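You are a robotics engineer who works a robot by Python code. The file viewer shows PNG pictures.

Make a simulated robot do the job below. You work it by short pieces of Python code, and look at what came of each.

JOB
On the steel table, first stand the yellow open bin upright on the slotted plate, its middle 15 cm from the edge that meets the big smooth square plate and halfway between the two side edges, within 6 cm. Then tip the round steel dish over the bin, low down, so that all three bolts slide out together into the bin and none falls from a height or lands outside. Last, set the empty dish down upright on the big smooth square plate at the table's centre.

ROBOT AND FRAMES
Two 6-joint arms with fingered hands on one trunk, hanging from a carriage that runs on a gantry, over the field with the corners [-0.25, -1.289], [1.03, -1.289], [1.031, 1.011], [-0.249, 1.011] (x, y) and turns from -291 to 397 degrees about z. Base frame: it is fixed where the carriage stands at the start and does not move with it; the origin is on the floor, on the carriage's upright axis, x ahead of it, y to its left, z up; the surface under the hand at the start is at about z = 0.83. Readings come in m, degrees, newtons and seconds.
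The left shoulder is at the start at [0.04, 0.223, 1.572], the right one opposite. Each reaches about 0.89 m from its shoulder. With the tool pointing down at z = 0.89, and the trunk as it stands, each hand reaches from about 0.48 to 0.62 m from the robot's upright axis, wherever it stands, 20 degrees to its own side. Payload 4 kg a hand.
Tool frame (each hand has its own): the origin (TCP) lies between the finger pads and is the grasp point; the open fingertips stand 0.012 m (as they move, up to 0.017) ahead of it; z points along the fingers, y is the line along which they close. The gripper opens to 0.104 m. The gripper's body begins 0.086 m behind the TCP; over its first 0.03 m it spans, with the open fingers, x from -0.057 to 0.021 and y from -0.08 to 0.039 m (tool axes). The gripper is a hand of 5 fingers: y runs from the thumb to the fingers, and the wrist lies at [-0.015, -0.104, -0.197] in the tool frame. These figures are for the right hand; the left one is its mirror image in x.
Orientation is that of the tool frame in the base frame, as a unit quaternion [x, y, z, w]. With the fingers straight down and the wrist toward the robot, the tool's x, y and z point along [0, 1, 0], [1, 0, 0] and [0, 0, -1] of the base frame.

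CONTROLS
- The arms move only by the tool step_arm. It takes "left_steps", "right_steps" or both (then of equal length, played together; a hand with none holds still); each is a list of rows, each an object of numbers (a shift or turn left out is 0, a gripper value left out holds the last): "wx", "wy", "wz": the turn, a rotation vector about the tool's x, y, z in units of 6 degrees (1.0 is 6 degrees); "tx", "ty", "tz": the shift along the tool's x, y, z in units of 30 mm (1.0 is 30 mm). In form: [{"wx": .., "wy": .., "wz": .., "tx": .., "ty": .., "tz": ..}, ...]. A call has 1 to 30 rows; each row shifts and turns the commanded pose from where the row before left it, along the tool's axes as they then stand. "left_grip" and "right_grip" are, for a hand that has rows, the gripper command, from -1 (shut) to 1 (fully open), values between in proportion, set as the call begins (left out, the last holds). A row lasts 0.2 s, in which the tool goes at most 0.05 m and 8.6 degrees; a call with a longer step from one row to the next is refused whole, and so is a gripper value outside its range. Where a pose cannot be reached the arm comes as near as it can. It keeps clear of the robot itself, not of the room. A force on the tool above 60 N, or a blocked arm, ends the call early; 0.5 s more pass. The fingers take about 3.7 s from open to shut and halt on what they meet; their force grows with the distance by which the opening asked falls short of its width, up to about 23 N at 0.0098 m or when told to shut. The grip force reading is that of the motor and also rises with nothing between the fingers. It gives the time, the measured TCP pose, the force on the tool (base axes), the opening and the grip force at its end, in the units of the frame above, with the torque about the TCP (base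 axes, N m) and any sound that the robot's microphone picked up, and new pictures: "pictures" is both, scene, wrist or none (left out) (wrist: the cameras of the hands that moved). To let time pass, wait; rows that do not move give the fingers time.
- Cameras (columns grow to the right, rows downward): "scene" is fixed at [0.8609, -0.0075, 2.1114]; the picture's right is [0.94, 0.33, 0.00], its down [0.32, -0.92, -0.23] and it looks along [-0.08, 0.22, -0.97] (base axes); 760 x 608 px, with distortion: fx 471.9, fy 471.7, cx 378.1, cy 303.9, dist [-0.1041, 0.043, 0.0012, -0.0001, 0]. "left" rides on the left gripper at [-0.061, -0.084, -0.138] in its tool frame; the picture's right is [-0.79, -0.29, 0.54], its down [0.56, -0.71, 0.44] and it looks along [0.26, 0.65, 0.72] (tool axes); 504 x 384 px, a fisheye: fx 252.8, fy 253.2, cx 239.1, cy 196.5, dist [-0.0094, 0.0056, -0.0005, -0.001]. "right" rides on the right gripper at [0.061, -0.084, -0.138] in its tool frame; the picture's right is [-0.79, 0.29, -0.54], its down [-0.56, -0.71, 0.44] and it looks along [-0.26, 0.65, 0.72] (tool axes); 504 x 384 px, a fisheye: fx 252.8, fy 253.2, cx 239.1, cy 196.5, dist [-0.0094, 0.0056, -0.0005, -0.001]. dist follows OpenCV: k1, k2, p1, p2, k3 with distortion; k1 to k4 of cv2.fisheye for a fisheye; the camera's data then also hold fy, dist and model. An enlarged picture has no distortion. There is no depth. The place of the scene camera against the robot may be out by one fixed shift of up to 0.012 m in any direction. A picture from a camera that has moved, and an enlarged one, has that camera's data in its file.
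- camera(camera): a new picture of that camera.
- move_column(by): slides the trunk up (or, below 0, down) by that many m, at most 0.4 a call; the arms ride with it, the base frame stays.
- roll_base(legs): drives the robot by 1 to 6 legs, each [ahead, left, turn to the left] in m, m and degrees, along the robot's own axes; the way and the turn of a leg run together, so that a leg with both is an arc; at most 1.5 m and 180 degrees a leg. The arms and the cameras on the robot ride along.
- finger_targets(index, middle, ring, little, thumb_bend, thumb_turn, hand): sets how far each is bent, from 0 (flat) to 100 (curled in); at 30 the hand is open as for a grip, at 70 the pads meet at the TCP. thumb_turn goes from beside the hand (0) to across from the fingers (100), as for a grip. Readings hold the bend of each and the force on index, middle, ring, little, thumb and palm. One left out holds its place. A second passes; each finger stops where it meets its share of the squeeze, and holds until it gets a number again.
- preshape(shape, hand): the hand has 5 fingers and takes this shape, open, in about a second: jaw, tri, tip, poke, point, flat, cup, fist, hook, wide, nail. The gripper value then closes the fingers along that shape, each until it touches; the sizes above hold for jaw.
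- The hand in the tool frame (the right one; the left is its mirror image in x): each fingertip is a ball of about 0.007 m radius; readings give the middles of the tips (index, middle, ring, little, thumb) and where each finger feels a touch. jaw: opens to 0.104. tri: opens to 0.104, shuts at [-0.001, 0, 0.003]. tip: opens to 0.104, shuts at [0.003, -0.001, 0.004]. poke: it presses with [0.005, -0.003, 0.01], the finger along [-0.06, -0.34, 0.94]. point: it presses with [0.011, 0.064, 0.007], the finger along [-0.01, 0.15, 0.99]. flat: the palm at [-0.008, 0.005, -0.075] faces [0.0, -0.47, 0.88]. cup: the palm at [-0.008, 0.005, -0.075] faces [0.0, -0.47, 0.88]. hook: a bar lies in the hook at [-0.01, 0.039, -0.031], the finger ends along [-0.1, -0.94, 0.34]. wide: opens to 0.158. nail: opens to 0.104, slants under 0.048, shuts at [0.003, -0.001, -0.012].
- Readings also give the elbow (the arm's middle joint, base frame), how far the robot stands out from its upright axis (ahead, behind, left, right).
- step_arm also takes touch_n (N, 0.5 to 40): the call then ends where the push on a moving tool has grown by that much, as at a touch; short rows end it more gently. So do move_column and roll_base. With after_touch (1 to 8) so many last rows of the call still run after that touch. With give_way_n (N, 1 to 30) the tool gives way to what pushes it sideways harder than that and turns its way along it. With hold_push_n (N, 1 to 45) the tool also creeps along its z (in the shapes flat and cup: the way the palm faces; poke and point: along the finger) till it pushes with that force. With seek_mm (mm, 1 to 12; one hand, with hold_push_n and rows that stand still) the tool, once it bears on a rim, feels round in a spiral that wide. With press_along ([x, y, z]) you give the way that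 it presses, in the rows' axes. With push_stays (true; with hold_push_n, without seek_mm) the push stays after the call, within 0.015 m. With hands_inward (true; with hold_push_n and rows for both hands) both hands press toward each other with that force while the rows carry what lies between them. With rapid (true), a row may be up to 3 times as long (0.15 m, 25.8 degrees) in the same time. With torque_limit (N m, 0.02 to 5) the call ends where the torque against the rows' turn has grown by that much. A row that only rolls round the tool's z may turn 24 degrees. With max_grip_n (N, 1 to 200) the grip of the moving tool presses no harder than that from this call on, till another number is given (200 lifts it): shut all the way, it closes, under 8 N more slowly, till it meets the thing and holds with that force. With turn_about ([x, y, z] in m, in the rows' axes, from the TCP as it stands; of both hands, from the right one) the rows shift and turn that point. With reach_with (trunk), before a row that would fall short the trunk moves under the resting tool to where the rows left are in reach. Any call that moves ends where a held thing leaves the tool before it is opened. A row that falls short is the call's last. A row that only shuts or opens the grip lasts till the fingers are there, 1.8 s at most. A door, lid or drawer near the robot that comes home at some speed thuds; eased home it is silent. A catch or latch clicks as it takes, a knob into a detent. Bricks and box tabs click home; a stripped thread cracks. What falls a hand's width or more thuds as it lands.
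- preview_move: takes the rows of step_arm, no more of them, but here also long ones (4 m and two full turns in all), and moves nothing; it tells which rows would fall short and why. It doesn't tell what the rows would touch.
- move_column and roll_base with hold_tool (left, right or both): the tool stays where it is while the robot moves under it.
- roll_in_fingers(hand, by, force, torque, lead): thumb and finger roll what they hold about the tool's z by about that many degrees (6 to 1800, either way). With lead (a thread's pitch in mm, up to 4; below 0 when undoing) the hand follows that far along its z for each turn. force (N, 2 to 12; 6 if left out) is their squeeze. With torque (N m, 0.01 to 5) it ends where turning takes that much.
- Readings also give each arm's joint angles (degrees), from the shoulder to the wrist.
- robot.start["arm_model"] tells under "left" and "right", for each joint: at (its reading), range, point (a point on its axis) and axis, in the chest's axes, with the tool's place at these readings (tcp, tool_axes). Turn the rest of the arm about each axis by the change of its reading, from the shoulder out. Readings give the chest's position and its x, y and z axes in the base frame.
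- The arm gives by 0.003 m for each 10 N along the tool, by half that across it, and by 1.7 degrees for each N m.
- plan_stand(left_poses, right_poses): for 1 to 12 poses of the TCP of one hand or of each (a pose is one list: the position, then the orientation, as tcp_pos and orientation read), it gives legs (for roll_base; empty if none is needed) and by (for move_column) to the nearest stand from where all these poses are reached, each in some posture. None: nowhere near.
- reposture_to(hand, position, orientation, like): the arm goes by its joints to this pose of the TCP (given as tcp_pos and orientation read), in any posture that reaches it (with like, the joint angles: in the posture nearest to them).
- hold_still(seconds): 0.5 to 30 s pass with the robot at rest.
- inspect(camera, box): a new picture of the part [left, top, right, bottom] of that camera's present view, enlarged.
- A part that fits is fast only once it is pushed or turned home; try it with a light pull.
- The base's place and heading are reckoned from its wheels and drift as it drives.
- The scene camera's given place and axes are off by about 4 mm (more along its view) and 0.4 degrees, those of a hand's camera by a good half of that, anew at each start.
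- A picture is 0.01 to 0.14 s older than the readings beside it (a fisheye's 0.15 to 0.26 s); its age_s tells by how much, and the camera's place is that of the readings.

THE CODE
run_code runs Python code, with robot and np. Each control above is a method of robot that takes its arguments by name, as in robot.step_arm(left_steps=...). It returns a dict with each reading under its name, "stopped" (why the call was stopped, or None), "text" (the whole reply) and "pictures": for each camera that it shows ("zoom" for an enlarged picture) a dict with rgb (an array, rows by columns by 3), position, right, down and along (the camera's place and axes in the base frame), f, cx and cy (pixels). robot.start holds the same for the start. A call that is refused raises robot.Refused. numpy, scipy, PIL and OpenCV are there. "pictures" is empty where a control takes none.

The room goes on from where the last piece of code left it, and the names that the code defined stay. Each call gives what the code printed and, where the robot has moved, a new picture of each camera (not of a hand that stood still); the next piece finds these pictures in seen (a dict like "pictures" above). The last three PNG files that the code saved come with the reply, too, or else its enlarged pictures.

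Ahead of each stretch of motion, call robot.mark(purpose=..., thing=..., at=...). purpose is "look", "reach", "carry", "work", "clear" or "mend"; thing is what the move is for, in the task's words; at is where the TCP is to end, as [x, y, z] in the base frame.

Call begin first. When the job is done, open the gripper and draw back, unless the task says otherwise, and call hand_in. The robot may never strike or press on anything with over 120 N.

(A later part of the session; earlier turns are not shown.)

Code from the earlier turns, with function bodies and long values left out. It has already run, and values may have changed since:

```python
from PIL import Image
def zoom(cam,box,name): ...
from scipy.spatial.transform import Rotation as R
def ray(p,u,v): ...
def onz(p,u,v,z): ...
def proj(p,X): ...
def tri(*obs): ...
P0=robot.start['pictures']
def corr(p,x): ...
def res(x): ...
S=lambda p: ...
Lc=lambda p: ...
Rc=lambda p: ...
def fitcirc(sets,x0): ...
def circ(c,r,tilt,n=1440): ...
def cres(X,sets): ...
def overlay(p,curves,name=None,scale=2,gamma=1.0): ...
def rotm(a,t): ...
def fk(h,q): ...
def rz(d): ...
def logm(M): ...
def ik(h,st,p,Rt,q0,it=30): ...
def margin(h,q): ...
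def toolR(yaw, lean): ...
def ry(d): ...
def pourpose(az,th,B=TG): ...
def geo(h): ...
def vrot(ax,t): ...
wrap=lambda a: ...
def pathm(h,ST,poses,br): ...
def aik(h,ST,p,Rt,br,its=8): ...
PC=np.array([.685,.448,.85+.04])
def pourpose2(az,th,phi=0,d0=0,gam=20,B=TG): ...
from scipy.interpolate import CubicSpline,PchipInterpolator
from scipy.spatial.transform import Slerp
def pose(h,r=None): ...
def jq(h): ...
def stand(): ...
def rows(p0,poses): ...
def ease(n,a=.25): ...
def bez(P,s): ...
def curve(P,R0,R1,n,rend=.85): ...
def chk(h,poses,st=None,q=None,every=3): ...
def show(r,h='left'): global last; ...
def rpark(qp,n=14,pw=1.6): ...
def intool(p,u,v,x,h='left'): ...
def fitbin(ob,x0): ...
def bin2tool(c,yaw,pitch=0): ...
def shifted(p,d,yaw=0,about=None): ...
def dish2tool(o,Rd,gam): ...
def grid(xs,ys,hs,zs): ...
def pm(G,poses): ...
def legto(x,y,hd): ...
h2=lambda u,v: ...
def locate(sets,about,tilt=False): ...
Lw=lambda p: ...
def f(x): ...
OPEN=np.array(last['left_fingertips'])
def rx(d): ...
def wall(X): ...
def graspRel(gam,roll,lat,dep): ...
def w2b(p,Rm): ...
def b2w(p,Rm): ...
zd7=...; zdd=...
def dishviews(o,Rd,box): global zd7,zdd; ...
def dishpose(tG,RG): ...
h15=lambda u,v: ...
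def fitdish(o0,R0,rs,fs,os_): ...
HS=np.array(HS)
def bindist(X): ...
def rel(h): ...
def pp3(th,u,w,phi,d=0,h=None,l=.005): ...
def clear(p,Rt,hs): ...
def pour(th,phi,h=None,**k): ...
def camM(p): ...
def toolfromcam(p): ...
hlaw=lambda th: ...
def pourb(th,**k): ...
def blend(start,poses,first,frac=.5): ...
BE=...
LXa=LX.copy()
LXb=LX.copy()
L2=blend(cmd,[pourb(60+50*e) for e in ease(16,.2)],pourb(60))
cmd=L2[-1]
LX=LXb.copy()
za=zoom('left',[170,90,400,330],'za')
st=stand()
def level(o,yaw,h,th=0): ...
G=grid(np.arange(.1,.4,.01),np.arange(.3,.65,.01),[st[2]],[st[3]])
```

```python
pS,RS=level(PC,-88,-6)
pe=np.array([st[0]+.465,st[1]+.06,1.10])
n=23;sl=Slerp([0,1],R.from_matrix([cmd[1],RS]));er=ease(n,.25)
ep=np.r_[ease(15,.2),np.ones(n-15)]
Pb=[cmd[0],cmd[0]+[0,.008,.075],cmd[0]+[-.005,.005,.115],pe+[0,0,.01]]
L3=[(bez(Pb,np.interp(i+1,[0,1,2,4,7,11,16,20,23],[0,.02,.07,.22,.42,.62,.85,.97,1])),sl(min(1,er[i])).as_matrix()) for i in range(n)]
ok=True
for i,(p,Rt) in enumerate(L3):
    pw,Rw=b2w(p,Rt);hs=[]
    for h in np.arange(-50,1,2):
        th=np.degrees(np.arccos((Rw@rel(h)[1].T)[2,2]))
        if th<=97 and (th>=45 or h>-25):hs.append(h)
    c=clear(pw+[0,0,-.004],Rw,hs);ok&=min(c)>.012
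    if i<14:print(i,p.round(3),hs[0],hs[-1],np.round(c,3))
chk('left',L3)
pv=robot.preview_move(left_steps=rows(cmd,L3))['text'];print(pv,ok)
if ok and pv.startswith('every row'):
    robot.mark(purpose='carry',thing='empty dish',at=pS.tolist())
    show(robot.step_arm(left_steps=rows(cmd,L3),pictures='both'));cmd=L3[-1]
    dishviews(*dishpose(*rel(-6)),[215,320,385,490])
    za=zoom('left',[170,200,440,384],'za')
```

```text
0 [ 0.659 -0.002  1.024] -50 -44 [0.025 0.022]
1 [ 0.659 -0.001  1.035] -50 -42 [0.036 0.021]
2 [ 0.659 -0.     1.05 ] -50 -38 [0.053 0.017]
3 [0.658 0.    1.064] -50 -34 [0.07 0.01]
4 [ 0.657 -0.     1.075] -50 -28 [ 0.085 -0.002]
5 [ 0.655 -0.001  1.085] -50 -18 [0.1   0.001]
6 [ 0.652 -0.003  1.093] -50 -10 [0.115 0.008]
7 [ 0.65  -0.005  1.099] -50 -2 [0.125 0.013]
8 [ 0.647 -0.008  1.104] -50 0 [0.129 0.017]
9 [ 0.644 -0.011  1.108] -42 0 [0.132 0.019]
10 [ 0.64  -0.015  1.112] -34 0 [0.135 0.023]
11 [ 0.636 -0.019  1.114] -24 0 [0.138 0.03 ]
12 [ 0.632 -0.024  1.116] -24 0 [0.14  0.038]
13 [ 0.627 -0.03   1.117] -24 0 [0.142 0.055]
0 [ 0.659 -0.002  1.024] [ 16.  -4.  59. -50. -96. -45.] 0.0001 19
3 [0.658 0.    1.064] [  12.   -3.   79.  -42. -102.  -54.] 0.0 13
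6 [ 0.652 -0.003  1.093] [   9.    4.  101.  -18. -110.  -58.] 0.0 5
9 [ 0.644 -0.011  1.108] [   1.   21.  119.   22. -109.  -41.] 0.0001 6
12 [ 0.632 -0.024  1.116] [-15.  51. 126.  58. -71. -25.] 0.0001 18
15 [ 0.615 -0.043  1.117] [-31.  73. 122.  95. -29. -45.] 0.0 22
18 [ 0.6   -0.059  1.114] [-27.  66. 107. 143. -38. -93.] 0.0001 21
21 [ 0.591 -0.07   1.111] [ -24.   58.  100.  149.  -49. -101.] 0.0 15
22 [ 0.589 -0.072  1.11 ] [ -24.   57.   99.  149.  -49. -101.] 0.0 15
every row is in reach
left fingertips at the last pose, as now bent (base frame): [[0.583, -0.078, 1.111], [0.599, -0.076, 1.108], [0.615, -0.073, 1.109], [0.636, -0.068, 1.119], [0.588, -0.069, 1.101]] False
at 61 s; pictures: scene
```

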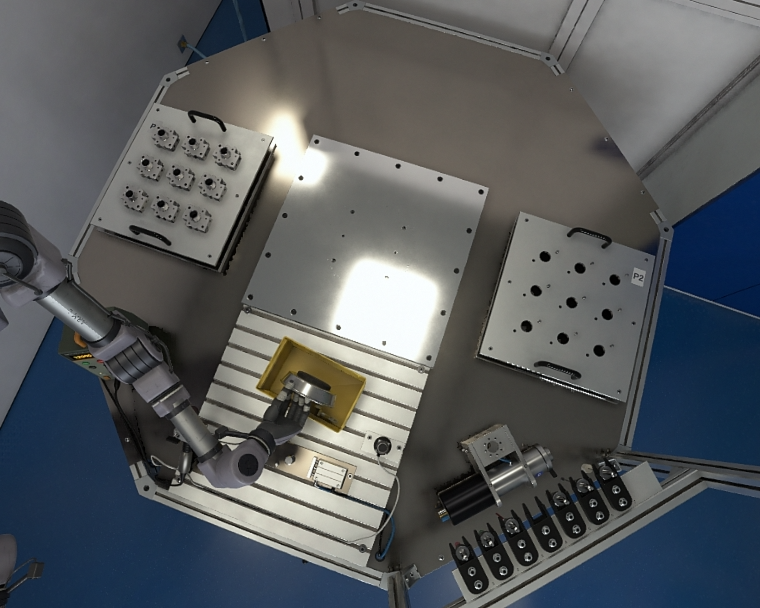

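```python
def evalpath(L):
    cl=[];mg=[];q=jq('left')
    for p,Rt in L:
        pw,Rw=b2w(p,Rt);hs=[h for h in np.arange(-50,1,5) for th in[np.degrees(np.arccos((Rw@rel(h)[1].T)[2,2]))] if th<=97 and (th>=45 or h>-25)]
        cl.append(min(clear(pw+[0,0,-.004],Rw,hs)));q,e=ik('left',st,p,Rt,q);mg.append(margin('left',q))
    return np.array(cl),np.array(mg)
pe=np.array([st[0]+.475,st[1]+.08,1.10]);n=24;er=ease(n,.3)
cands=[]
for dy in(.015,.03,.045):
  for dz in(.08,.1):
    Pb=[cmd[0],cmd[0]+[0,dy,dz],cmd[0]+[-.005,dy,.10],pe]
    L=[(bez(Pb,PchipInterpolator([0,1,2,4,7,11,16,21,24],[0,.025,.08,.23,.42,.62,.83,.975,1])(i+1)),sl(min(1,er[i])).as_matrix()) for i in range(n)]
    cl,mg=evalpath(L);print(dy,dz,cl.min().round(3),mg.min().round(1));cands.append((cl.min(),mg.min(),L))
good=[c for c in cands if c[0]>.013 and c[1]>3.5]
if good:
    L3=good[0][2];pv=robot.preview_move(left_steps=rows(cmd,L3))['text'];print(pv)
    if pv.startswith('every row'):
        robot.mark(purpose='carry',thing='empty dish',at=pS.tolist())
        show(robot.step_arm(left_steps=rows(cmd,L3),pictures='both'));cmd=L3[-1]
        dishviews(*dishpose(*rel(-6)),[215,320,385,490])
        za=zoom('left',[170,200,440,384],'za')
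```

```text
0.015 0.08 0.002 2.9
0.015 0.1 0.01 1.7
0.03 0.08 0.009 3.2
0.03 0.1 0.014 1.9
0.045 0.08 0.017 3.6
0.045 0.1 0.022 2.2
every row is in reach
left fingertips at the last pose, as now bent (base frame): [[0.593, -0.058, 1.101], [0.609, -0.056, 1.098], [0.625, -0.053, 1.099], [0.645, -0.048, 1.109], [0.598, -0.048, 1.091]]
stopped: None
clock: 66.6
left_tcp_pos: [0.5989, -0.0537, 1.0998]
left_orientation: [0.923, 0.023, -0.044, 0.38]
left_force: [-0.3, -0.1, -3.3]
left_ft_torque: [0.22, 0.07, 0.04]
left_opening: 0.0001
left_gripper_force: 22.8
left_shape: jaw
left_bend: [69.0, 71.0, 71.0, 69.0, 69.0, 100.0]
left_finger forces: [16.3, 5.4, 3.0, 0.1, 25.0, 0.1]
left_fingertips: [[-0.0058, 0.007, 0.0042], [0.0104, 0.0023, 0.0042], [0.0264, 0.0056, 0.0], [0.0444, 0.0107, -0.0126], [-0.0006, -0.0065, 0.0017]]
left_touch: [[-0.0062, 0.0046, 0.0002], [0.0097, -0.0012, 0.0014], [0.0268, 0.0001, -0.0019], -, [0.0, -0.0027, 0.0032]]
left_joint angles: [-22.9, 56.9, 0.0, 94.3, 150.6, -53.2, -103.8]
left_elbow: [0.3968, 0.3021, 1.3443]
left joints allow a turn about the tool's z of: [130.0, -20.0]
trunk travel left (down, up): [-0.704, 0.096]
robot x, y, heading: [0.1254, -0.1305, -32.6]
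stands out: [0.57, 0.094, 0.593, 0.357]
chest position: [0.1242, -0.1316, 1.5306]
chest axes: [[0.8415, -0.5402, -0.0001], [0.5402, 0.8415, 0.0], [0.0001, 0.0, 1.0]]
at 67 s; pictures: scene, left, zdd.png, zd7.png, za.png
```

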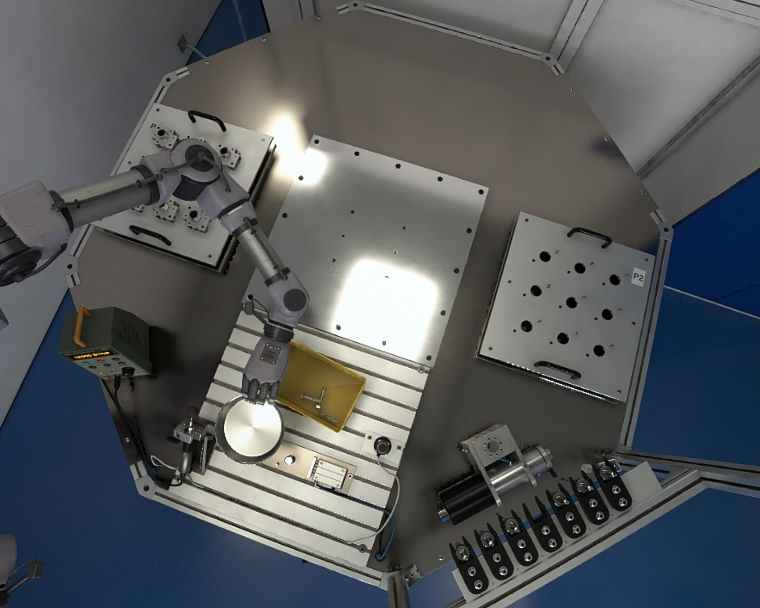

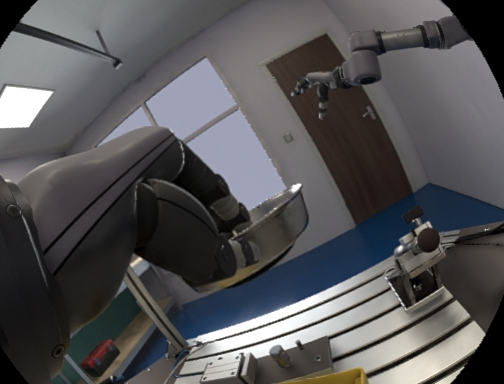

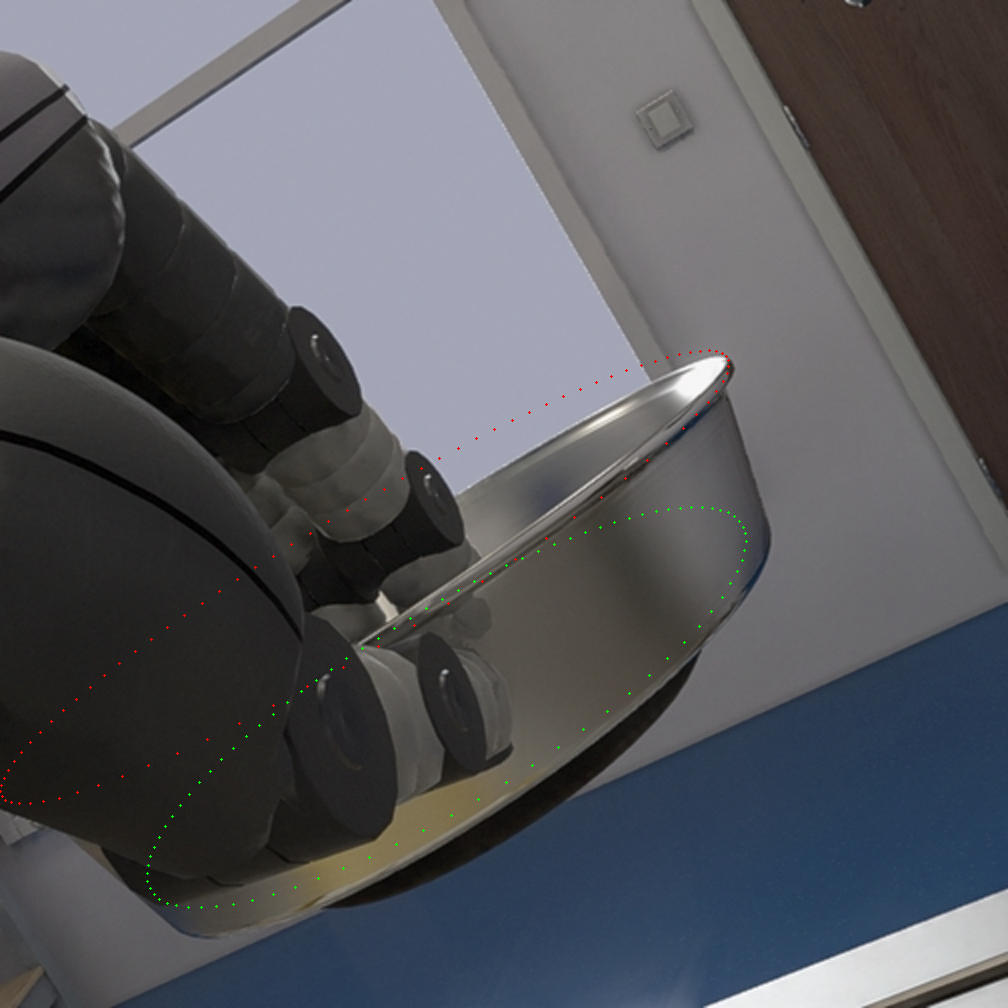

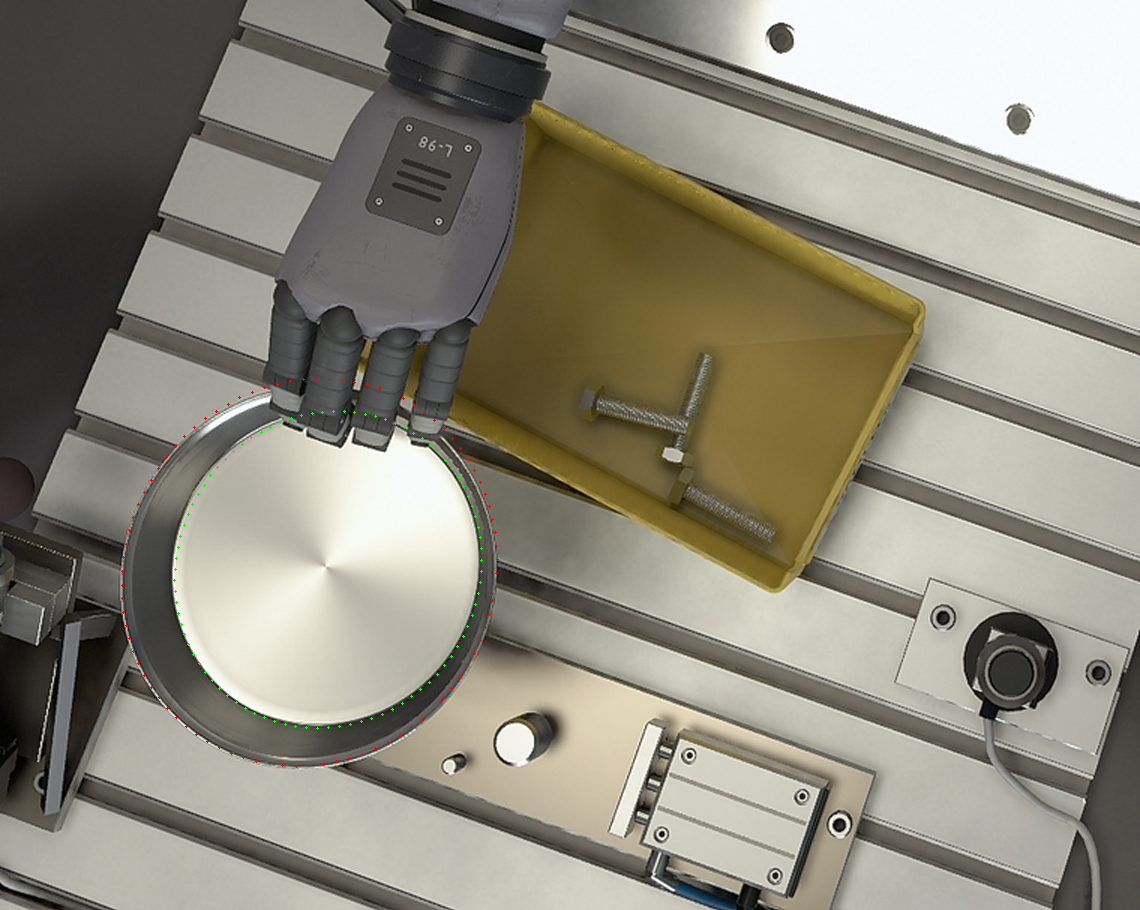

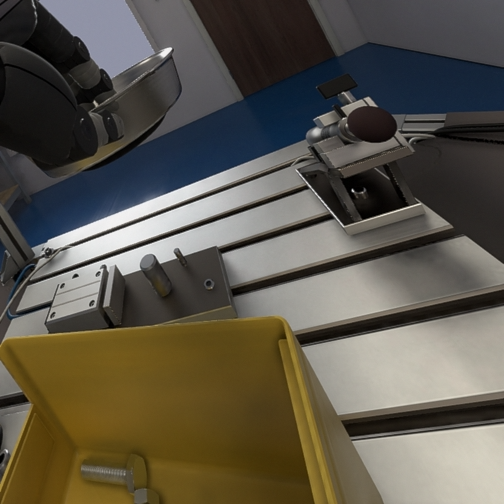

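```python
lg=legto(.275,.505,stand()[2]);print(lg)
robot.mark(purpose='carry',thing='empty dish',at=pS.tolist())
show(robot.roll_base(legs=[lg]))
dishviews(*dishpose(*rel(-3)),[350,130,490,270])
za=zoom('left',[170,190,440,384],'za');overlay(za,[],'za',2);
```

```text
[-0.21699981563260987, 0.6171801033858864, 0.0]
stopped: None
clock: 70.3
left_tcp_pos: [0.7538, 0.5697, 1.0992]
left_orientation: [0.924, 0.018, -0.047, 0.38]
left_force: [-0.1, 0.1, -2.3]
left_ft_torque: [0.18, 0.07, -0.01]
left_opening: 0.0001
left_gripper_force: 23.3
left_shape: jaw
left_bend: [70.0, 71.0, 71.0, 69.0, 69.0, 100.0]
left_finger forces: [16.2, 5.2, 3.2, 0.1, 25.3, 0.0]
left_fingertips: [[-0.0058, 0.007, 0.0042], [0.0104, 0.0023, 0.0042], [0.0257, 0.0043, 0.0018], [0.0444, 0.0107, -0.0126], [0.0004, -0.0067, 0.0027]]
left_touch: [[-0.0073, 0.0048, -0.0004], [0.0091, -0.0008, 0.0011], [0.0273, 0.0009, -0.0018], -, [0.0017, -0.0027, 0.0048]]
left_joint angles: [-23.0, 56.9, 0.0, 94.3, 150.6, -53.2, -103.8]
left_elbow: [0.5556, 0.9264, 1.3458]
trunk travel left (down, up): [-0.704, 0.096]
robot x, y, heading: [0.2786, 0.4955, -33.3]
stands out: [0.57, 0.094, 0.592, 0.358]
chest position: [0.2799, 0.4938, 1.5313]
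chest axes: [[0.8356, -0.5493, -0.0001], [0.5493, 0.8356, -0.0004], [0.0002, 0.0003, 1.0]]
at 70 s; pictures: scene, right, left, zdd.png, zd7.png, za.png
```

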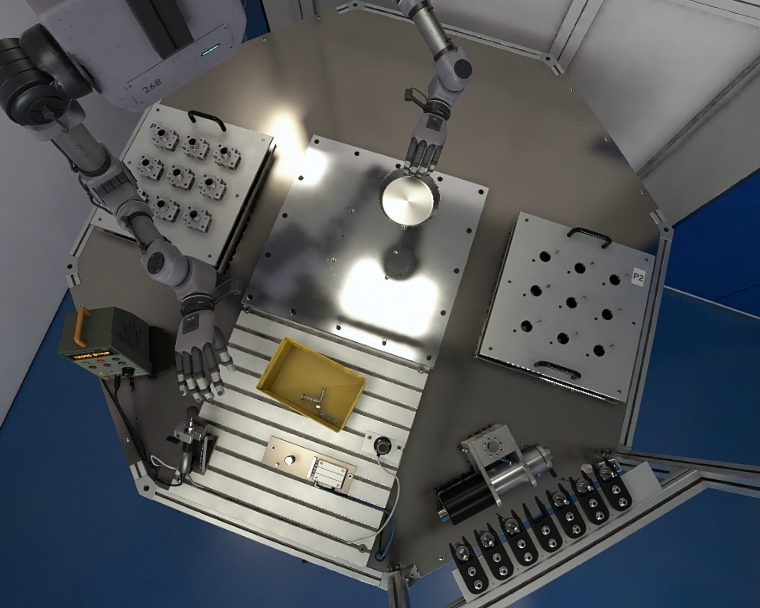

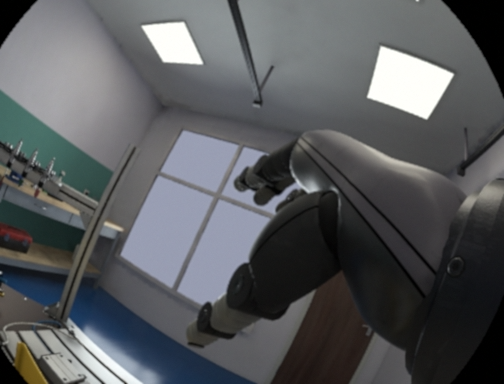

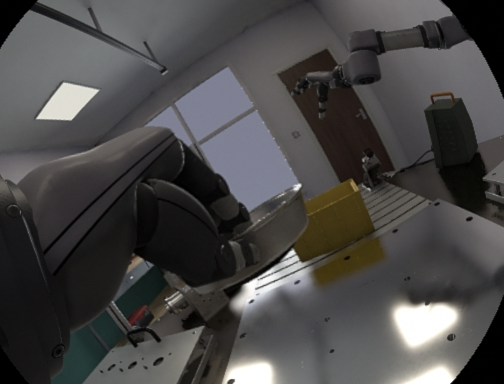

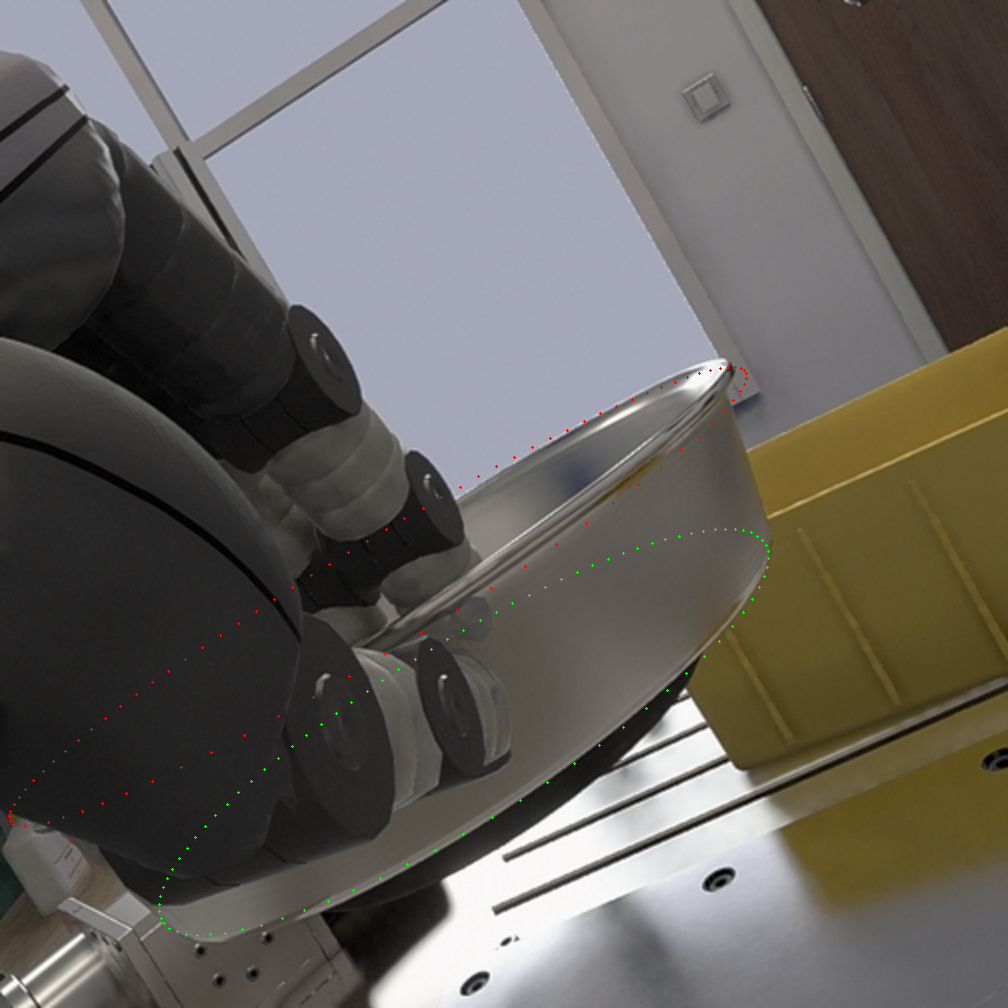

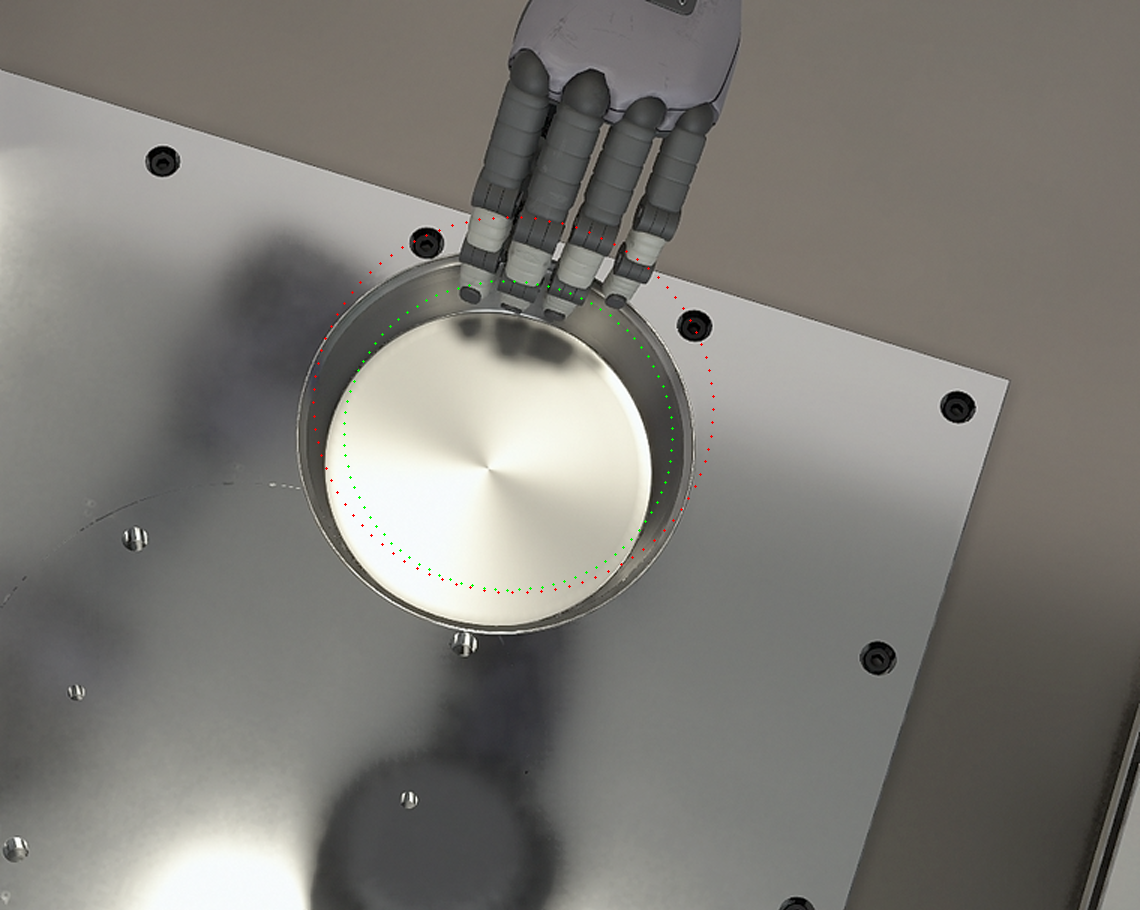

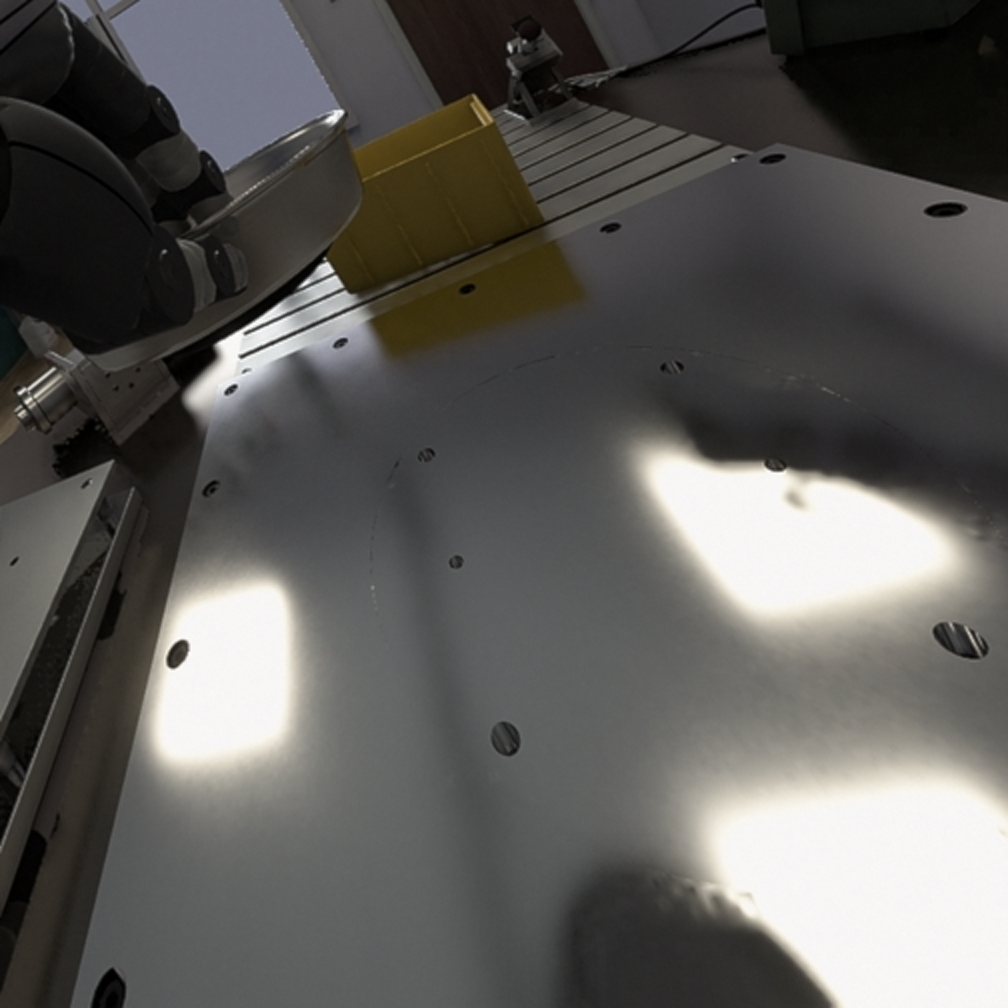

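```python
W=np.array([[.4249,.1901,.85],[.554,.1897,.85],[.6849,.1893,.85],[.8164,.1893,.85],[.9431,.1897,.85],[.9428,.3202,.85],[.424,.3206,.85]]+[onz(S(zd7),*h15(u,v),.85) for u,v in[(135,539),(463,644),(409,800)]])
U=np.array([h2(*x) for x in[(772,159),(611,228),(467,289),(341,343),(231,390),(211,489),(945,210),(961,640),(505,738),(456,562)]])
pp,Rm=toolfromcam(za);print(pp,pose('left')[0])
LX=locate([(za,W,U)],pp);LA=pp.copy()
o0,R0=dishpose(*rel(-3))
o3,R3=fitdish(o0,R0,
 [(S(zd7),[h15(*x) for x in[(296,440),(696,452),(500,636),(355,303),(360,582),(630,586),(645,320)]]),(Lw(zdd),[h2(*x) for x in[(735,368),(720,357),(640,385),(520,456),(640,472),(520,555),(400,625)]])],
 [(S(zd7),[h15(*x) for x in[(325,465),(653,472),(490,312),(372,357),(605,358)]])],
 [(Lw(zdd),[h2(*x) for x in[(772,552),(735,612),(600,738),(450,838),(300,917),(210,942)]])])
pw,Rw=b2w(pp,Rm);tG4,RG4=R3.T@(pw-o3),R3.T@Rw
print('gamma',np.degrees(np.arctan2(RG4[0,2],-RG4[2,2])),'tool x',RG4[:,0],tG4)
Rd=rz(-88)@ry(.5);pS,RS=w2b(np.array([.685,.448,.85+.040])+Rd@tG4,Rd@RG4);print(pS)
pe=pS+[0,0,.014]
LP=curve([pp,np.r_[pe[:2],pe[2]+.09],pe],Rm,RS,12,.6);q=chk('left',LP);chk('left',[(pS-[0,0,.008],RS)],q=q)
print('lowest hand parts',np.sort((pS+HS[:,:3]@RS.T)[:,2]-HS[:,3])[:6].round(3),((pS+HS[-3:,:3]@RS.T)[:,2]-HS[-3:,3]).round(3),'open thumb',(pS+RS@OPEN[4])[2]-.008)
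print(robot.preview_move(left_steps=rows((pp,Rm),LP+[(pS-[0,0,.008],RS)]))['text'])
```

```text
[0.7567 0.5686 1.1004] [0.7538 0.5697 1.0992]
true = believed + [-0.0049 -0.0033 -0.0021  0.051 ] rms 0.2677994557148291
o [0.7698 0.4981 1.0995] n [ 0.0579 -0.062   0.9964] tilt 4.866633665246516 [ 0.2  0.4  2.8  0.1  2.2  0.2 -0.5  0.6  0.9  2.5  0.2  4.5  1.7 -3.3
 -0.3  0.5  0.8 -0.1  2.1  0.8 -0.4 -0.3 -1.3  0.5  3.4]
gamma 48.110928078807376 tool x [ 0.0355  0.9986 -0.0397] [-0.0674 -0.0159 -0.0064]
[0.6717 0.5183 0.8863]
0 [0.754 0.567 1.097] [ -23.   56.   94.  150.  -53. -104.] 0.0 14
3 [0.722 0.548 1.051] [ -22.   46.   92.  141.  -56. -106.] 0.0 23
6 [0.689 0.529 0.986] [ -19.   34.   82.  133.  -62. -113.] 0.0 31
9 [0.672 0.519 0.917] [ -10.   25.   63.  127.  -71. -122.] 0.0 37
11 [0.672 0.518 0.9  ] [  -7.   24.   55.  126.  -74. -126.] 0.0002 38
0 [0.672 0.518 0.878] [  -0.   22.   42.  125.  -79. -132.] 0.0 36
lowest hand parts [0.871 0.872 0.877 0.878 0.879 0.881] [0.896 0.877 0.895] open thumb 0.8594371176631176
every row is in reach
left fingertips at the last pose, as now bent (base frame): [[0.664, 0.51, 0.88], [0.68, 0.513, 0.876], [0.696, 0.514, 0.878], [0.715, 0.52, 0.892], [0.67, 0.521, 0.87]]
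at 70 s; pictures: scene
```

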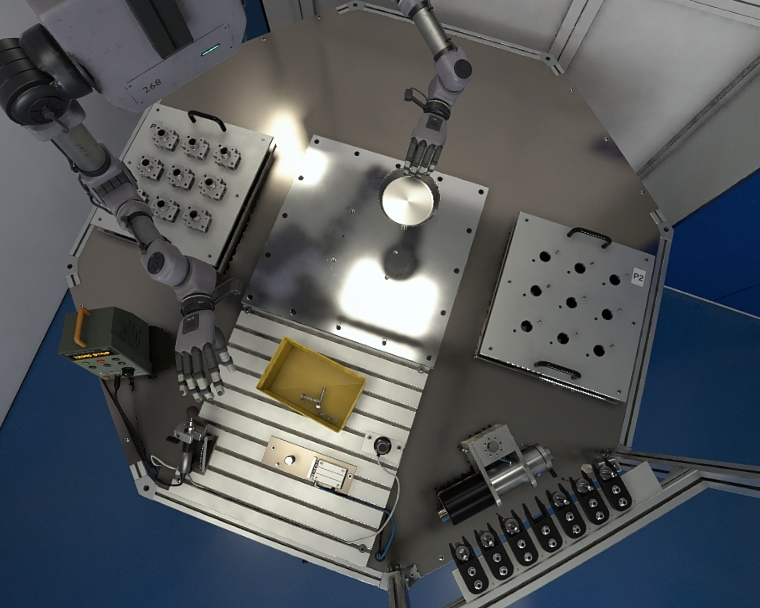

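```python
robot.mark(purpose='carry',thing='empty dish',at=pS.tolist())
r=robot.step_arm(left_steps=rows((pp,Rm),LP));print(r['stopped'],r['left_tcp_pos'],r['left_force'],r['left_ft_torque'])
if r['stopped'] is None:
    r=robot.step_arm(left_steps=rows((pe,RS),[(pe-[0,0,.0025*i],RS) for i in range(1,9)]),touch_n=2.8,pictures='both')
show(r)
dishviews(*dishpose(tG4,RG4),[310,170,440,300])
```

```text
None [0.6689, 0.5174, 0.8999] [0.9, -0.2, -3.3] [0.2, 0.09, 0.0]
stopped: stopped in row 8 (left hand): the force on the tool changed by as much as was asked; the commanded pose now lies on the row's line, as far along as the tool got
clock: 75.5
left_tcp_pos: [0.6693, 0.518, 0.881]
left_orientation: [0.914, 0.008, -0.021, 0.404]
left_force: [-0.9, -0.9, -1.6]
left_ft_torque: [0.14, 0.02, -0.01]
left_opening: 0.0001
left_gripper_force: 22.9
left_shape: jaw
left_bend: [70.0, 71.0, 71.0, 69.0, 69.0, 100.0]
left_finger forces: [15.5, 5.2, 3.8, 0.0, 25.0, 0.1]
left_fingertips: [[-0.0058, 0.007, 0.0042], [0.0104, 0.0023, 0.0042], [0.0254, 0.0038, 0.0006], [0.0444, 0.0107, -0.0126], [0.0, -0.0081, 0.0021]]
left_touch: [[-0.007, 0.0042, 0.0005], [0.0094, -0.0015, 0.0012], [0.0277, -0.0001, -0.0016], -, [0.0007, -0.0042, 0.0044]]
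left_joint angles: [-1.4, 22.0, 0.0, 43.5, 124.8, -78.5, -130.9]
left_elbow: [0.5291, 0.7537, 1.2095]
left joints allow a turn about the tool's z of: [70.0, -70.0]
trunk travel left (down, up): [-0.704, 0.096]
robot x, y, heading: [0.2787, 0.4959, -33.3]
stands out: [0.57, 0.094, 0.495, 0.357]
chest position: [0.2819, 0.4944, 1.531]
chest axes: [[0.8357, -0.5492, -0.0001], [0.5492, 0.8357, -0.0001], [0.0001, 0.0, 1.0]]
stopped in row 8 (left hand): the force on the tool changed by as much as was asked; the commanded pose now lies on the row's line, as far along as the tool got
at 76 s; pictures: scene, left, zdd.png, zd7.png
```

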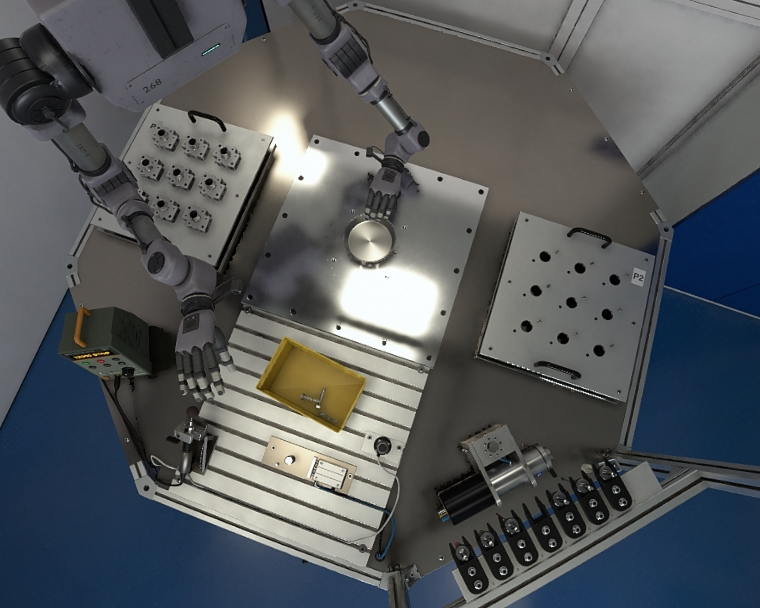

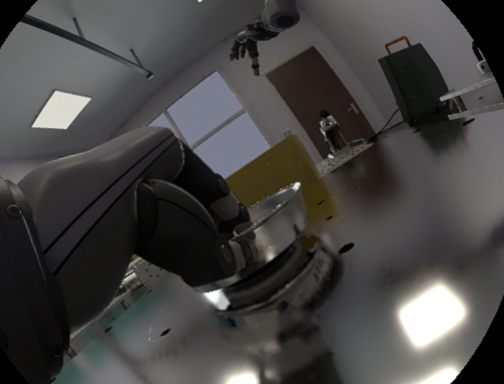

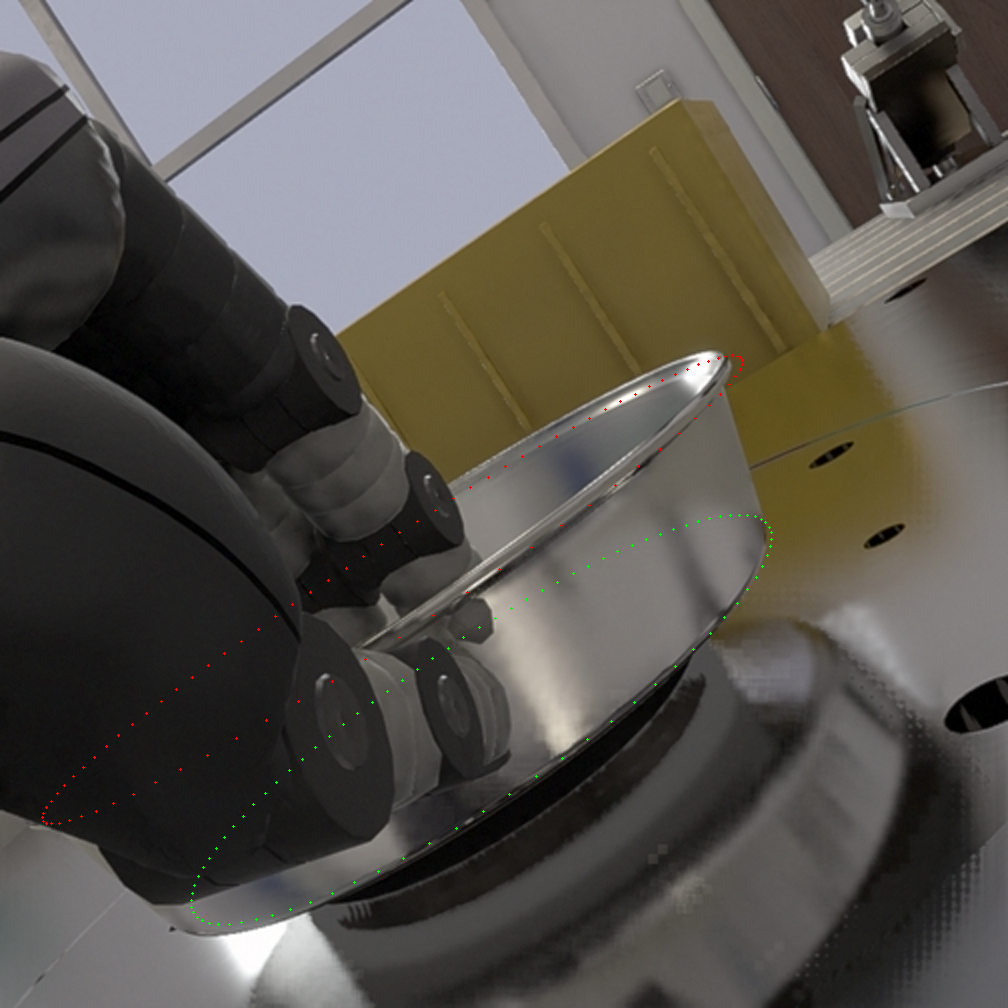

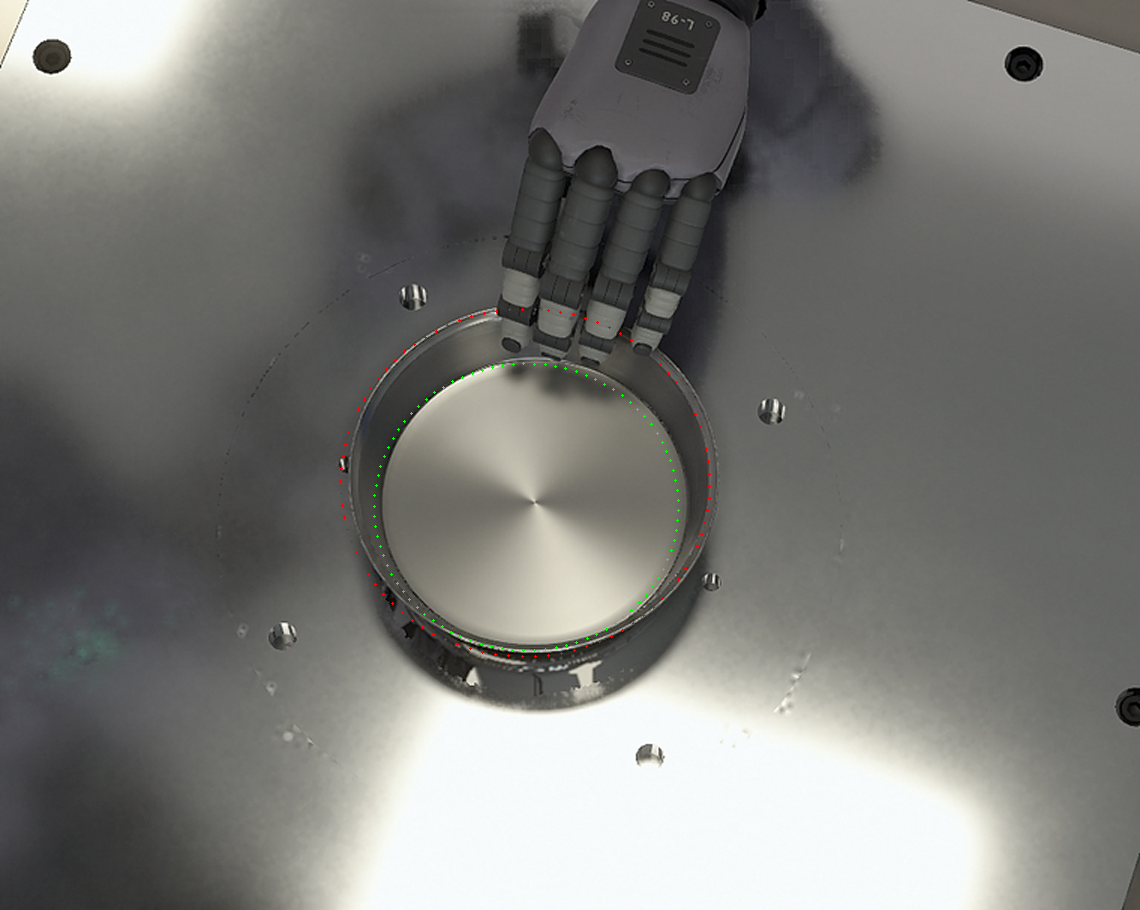

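```python
pp,Rm=pose('left');back=rz(-88+12)@[-1,0,0]
pe=pp+back*.05+[0,0,.13]
robot.mark(purpose='clear',thing='empty dish',at=pe.tolist())
r=robot.step_arm(left_steps=[{}],left_grip=-.6);print(r['left_opening'],r['left_finger forces'],r['left_force'])
P=[pp,pp+back*.035+[0,0,.05],pe]
LP=[(bez(P,s),Rm) for s in(.03,.1,.21,.35,.52,.69,.84,.95,1)];chk('left',LP)
pv=robot.preview_move(left_steps=rows((pp,Rm),LP))['text'];print(pv)
if max(r['left_finger forces'])<.7 and pv.startswith('every row'):
    rw=rows((pp,Rm),LP)
    r=robot.step_arm(left_steps=rw[:4]);print(r['stopped'],r['left_finger forces'])
    if r['stopped'] is None:r=robot.step_arm(left_steps=rw[4:],left_grip=1,pictures='both')
show(r)
zd7=zoom('scene',[320,190,420,290],'zd7');zbin=zoom('scene',[240,320,400,460],'zbin');zdd=zoom('left',[220,200,380,360],'zdd')
```

```text
0.0204 [0.0, 0.0, 0.0, 0.1, 0.1, 0.0] [0.1, -0.8, -0.2]
0 [0.669 0.52  0.884] [  -3.   23.   47.  125.  -77. -130.] 0.0 38
3 [0.664 0.539 0.92 ] [ -13.   27.   64.  130.  -72. -123.] 0.0 34
6 [0.658 0.561 0.986] [ -25.   37.   84.  139.  -63. -119.] 0.0 25
8 [0.657 0.567 1.011] [ -29.   41.   90.  143.  -59. -118.] 0.0 21
every row is in reach
left fingertips at the last pose, as now bent (base frame): [[0.651, 0.552, 1.019], [0.668, 0.552, 1.019], [0.685, 0.554, 1.022], [0.705, 0.562, 1.029], [0.657, 0.576, 0.993]]
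None [0.1, 0.0, 0.0, 0.0, 0.0, 0.0]
stopped: None
clock: 79.9
left_tcp_pos: [0.6567, 0.5667, 1.0103]
left_orientation: [0.913, 0.008, -0.021, 0.406]
left_force: [0.5, 0.3, -0.2]
left_ft_torque: [-0.01, -0.03, 0.01]
left_opening: 0.0966
left_gripper_force: 0.0
left_shape: jaw
left_bend: [33.0, 33.0, 33.0, 35.0, 33.0, 98.0]
left_finger forces: [0.0, 0.0, 0.0, 0.1, 0.0, 0.1]
left_fingertips: [[-0.0108, 0.0553, 0.0049], [0.01, 0.0564, 0.005], [0.0313, 0.0555, 0.0007], [0.054, 0.0489, -0.016], [-0.0001, -0.0565, 0.0014]]
left_joint angles: [-28.6, 40.9, 0.0, 89.3, 143.4, -59.4, -118.5]
left_elbow: [0.4775, 0.9027, 1.2893]
left joints allow a turn about the tool's z of: [110.0, -70.0]
trunk travel left (down, up): [-0.704, 0.096]
robot x, y, heading: [0.2787, 0.4959, -33.3]
stands out: [0.57, 0.133, 0.532, 0.357]
chest position: [0.282, 0.4945, 1.531]
chest axes: [[0.8357, -0.5492, 0.0], [0.5492, 0.8357, 0.0], [0.0, 0.0, 1.0]]
at 80 s; pictures: scene, left, zd7.png, zbin.png, zdd.png
```

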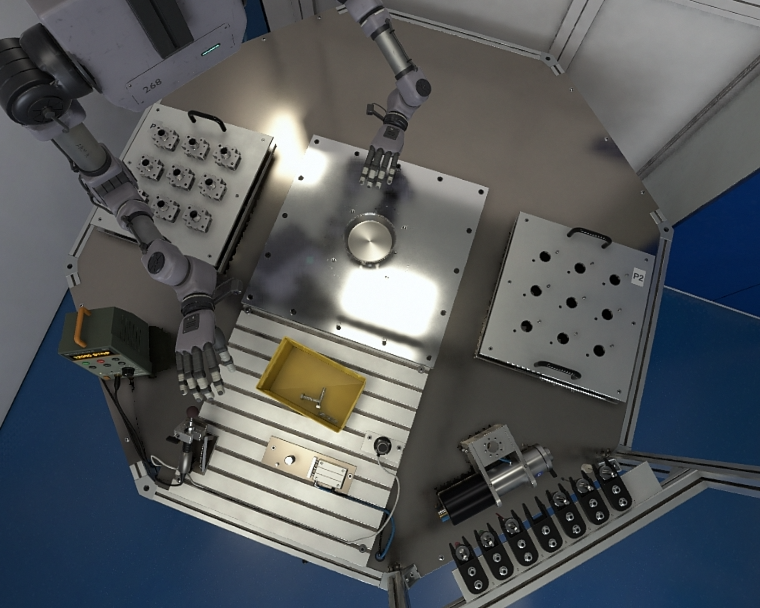

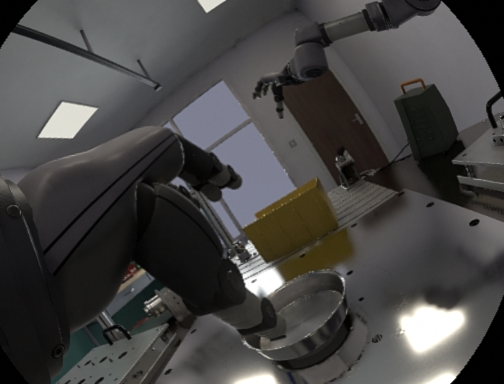

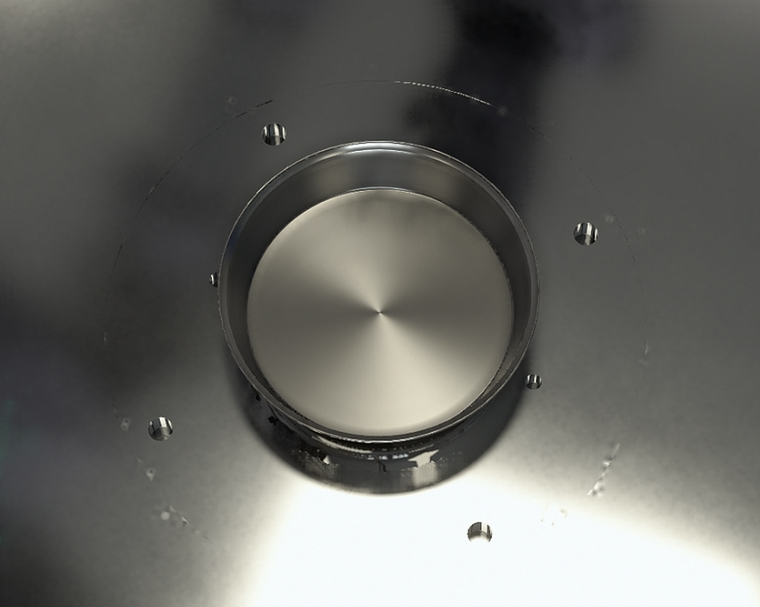

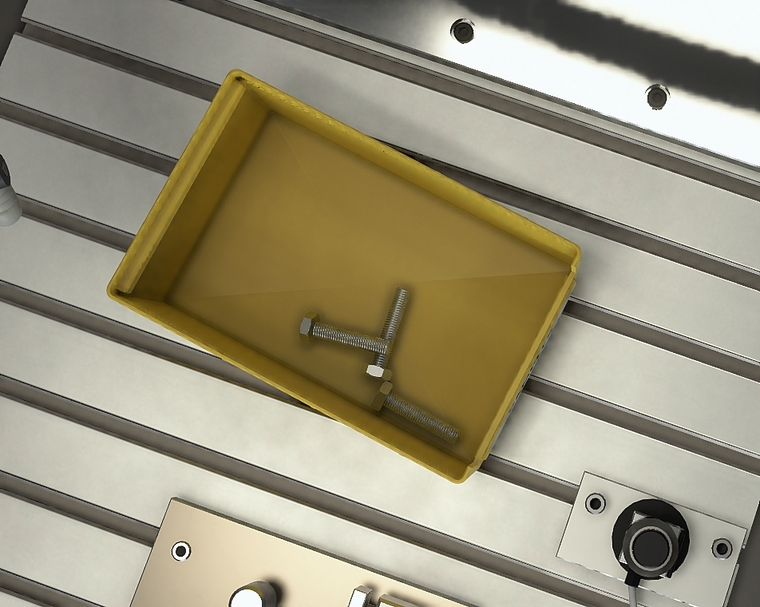

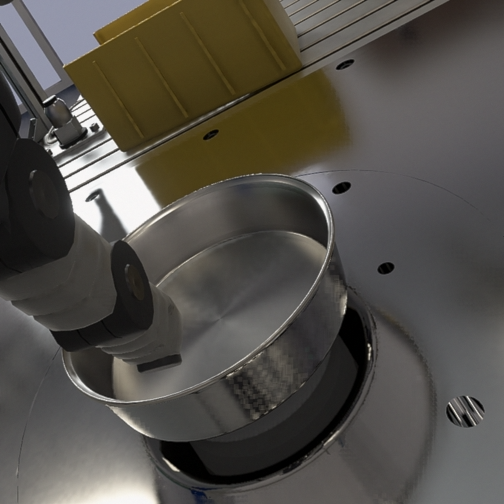

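```python
c=np.mean([onz(S(zbin),u,v,.9565) for u,v in[(106,293),(232,67),(583,247),(462,485)]],0)
print('bin middle',c,'from edge',.1675-c[1],'off the midline',c[0]-(.4105+.955)/2)
print('dish centre',onz(S(zd7),380,313,.861),'plate centre (0.685,0.448)')
Image.fromarray(np.hstack([P0['scene']['rgb'],seen['scene']['rgb']])).save('cmp.png')
```

```text
bin middle [0.6843 0.0216 0.9565] from edge 0.14591739163842513 off the midline 0.001500710260819993
dish centre [0.6865 0.4485 0.861 ] plate centre (0.685,0.448)
at 80 s; pictures: cmp.png
```

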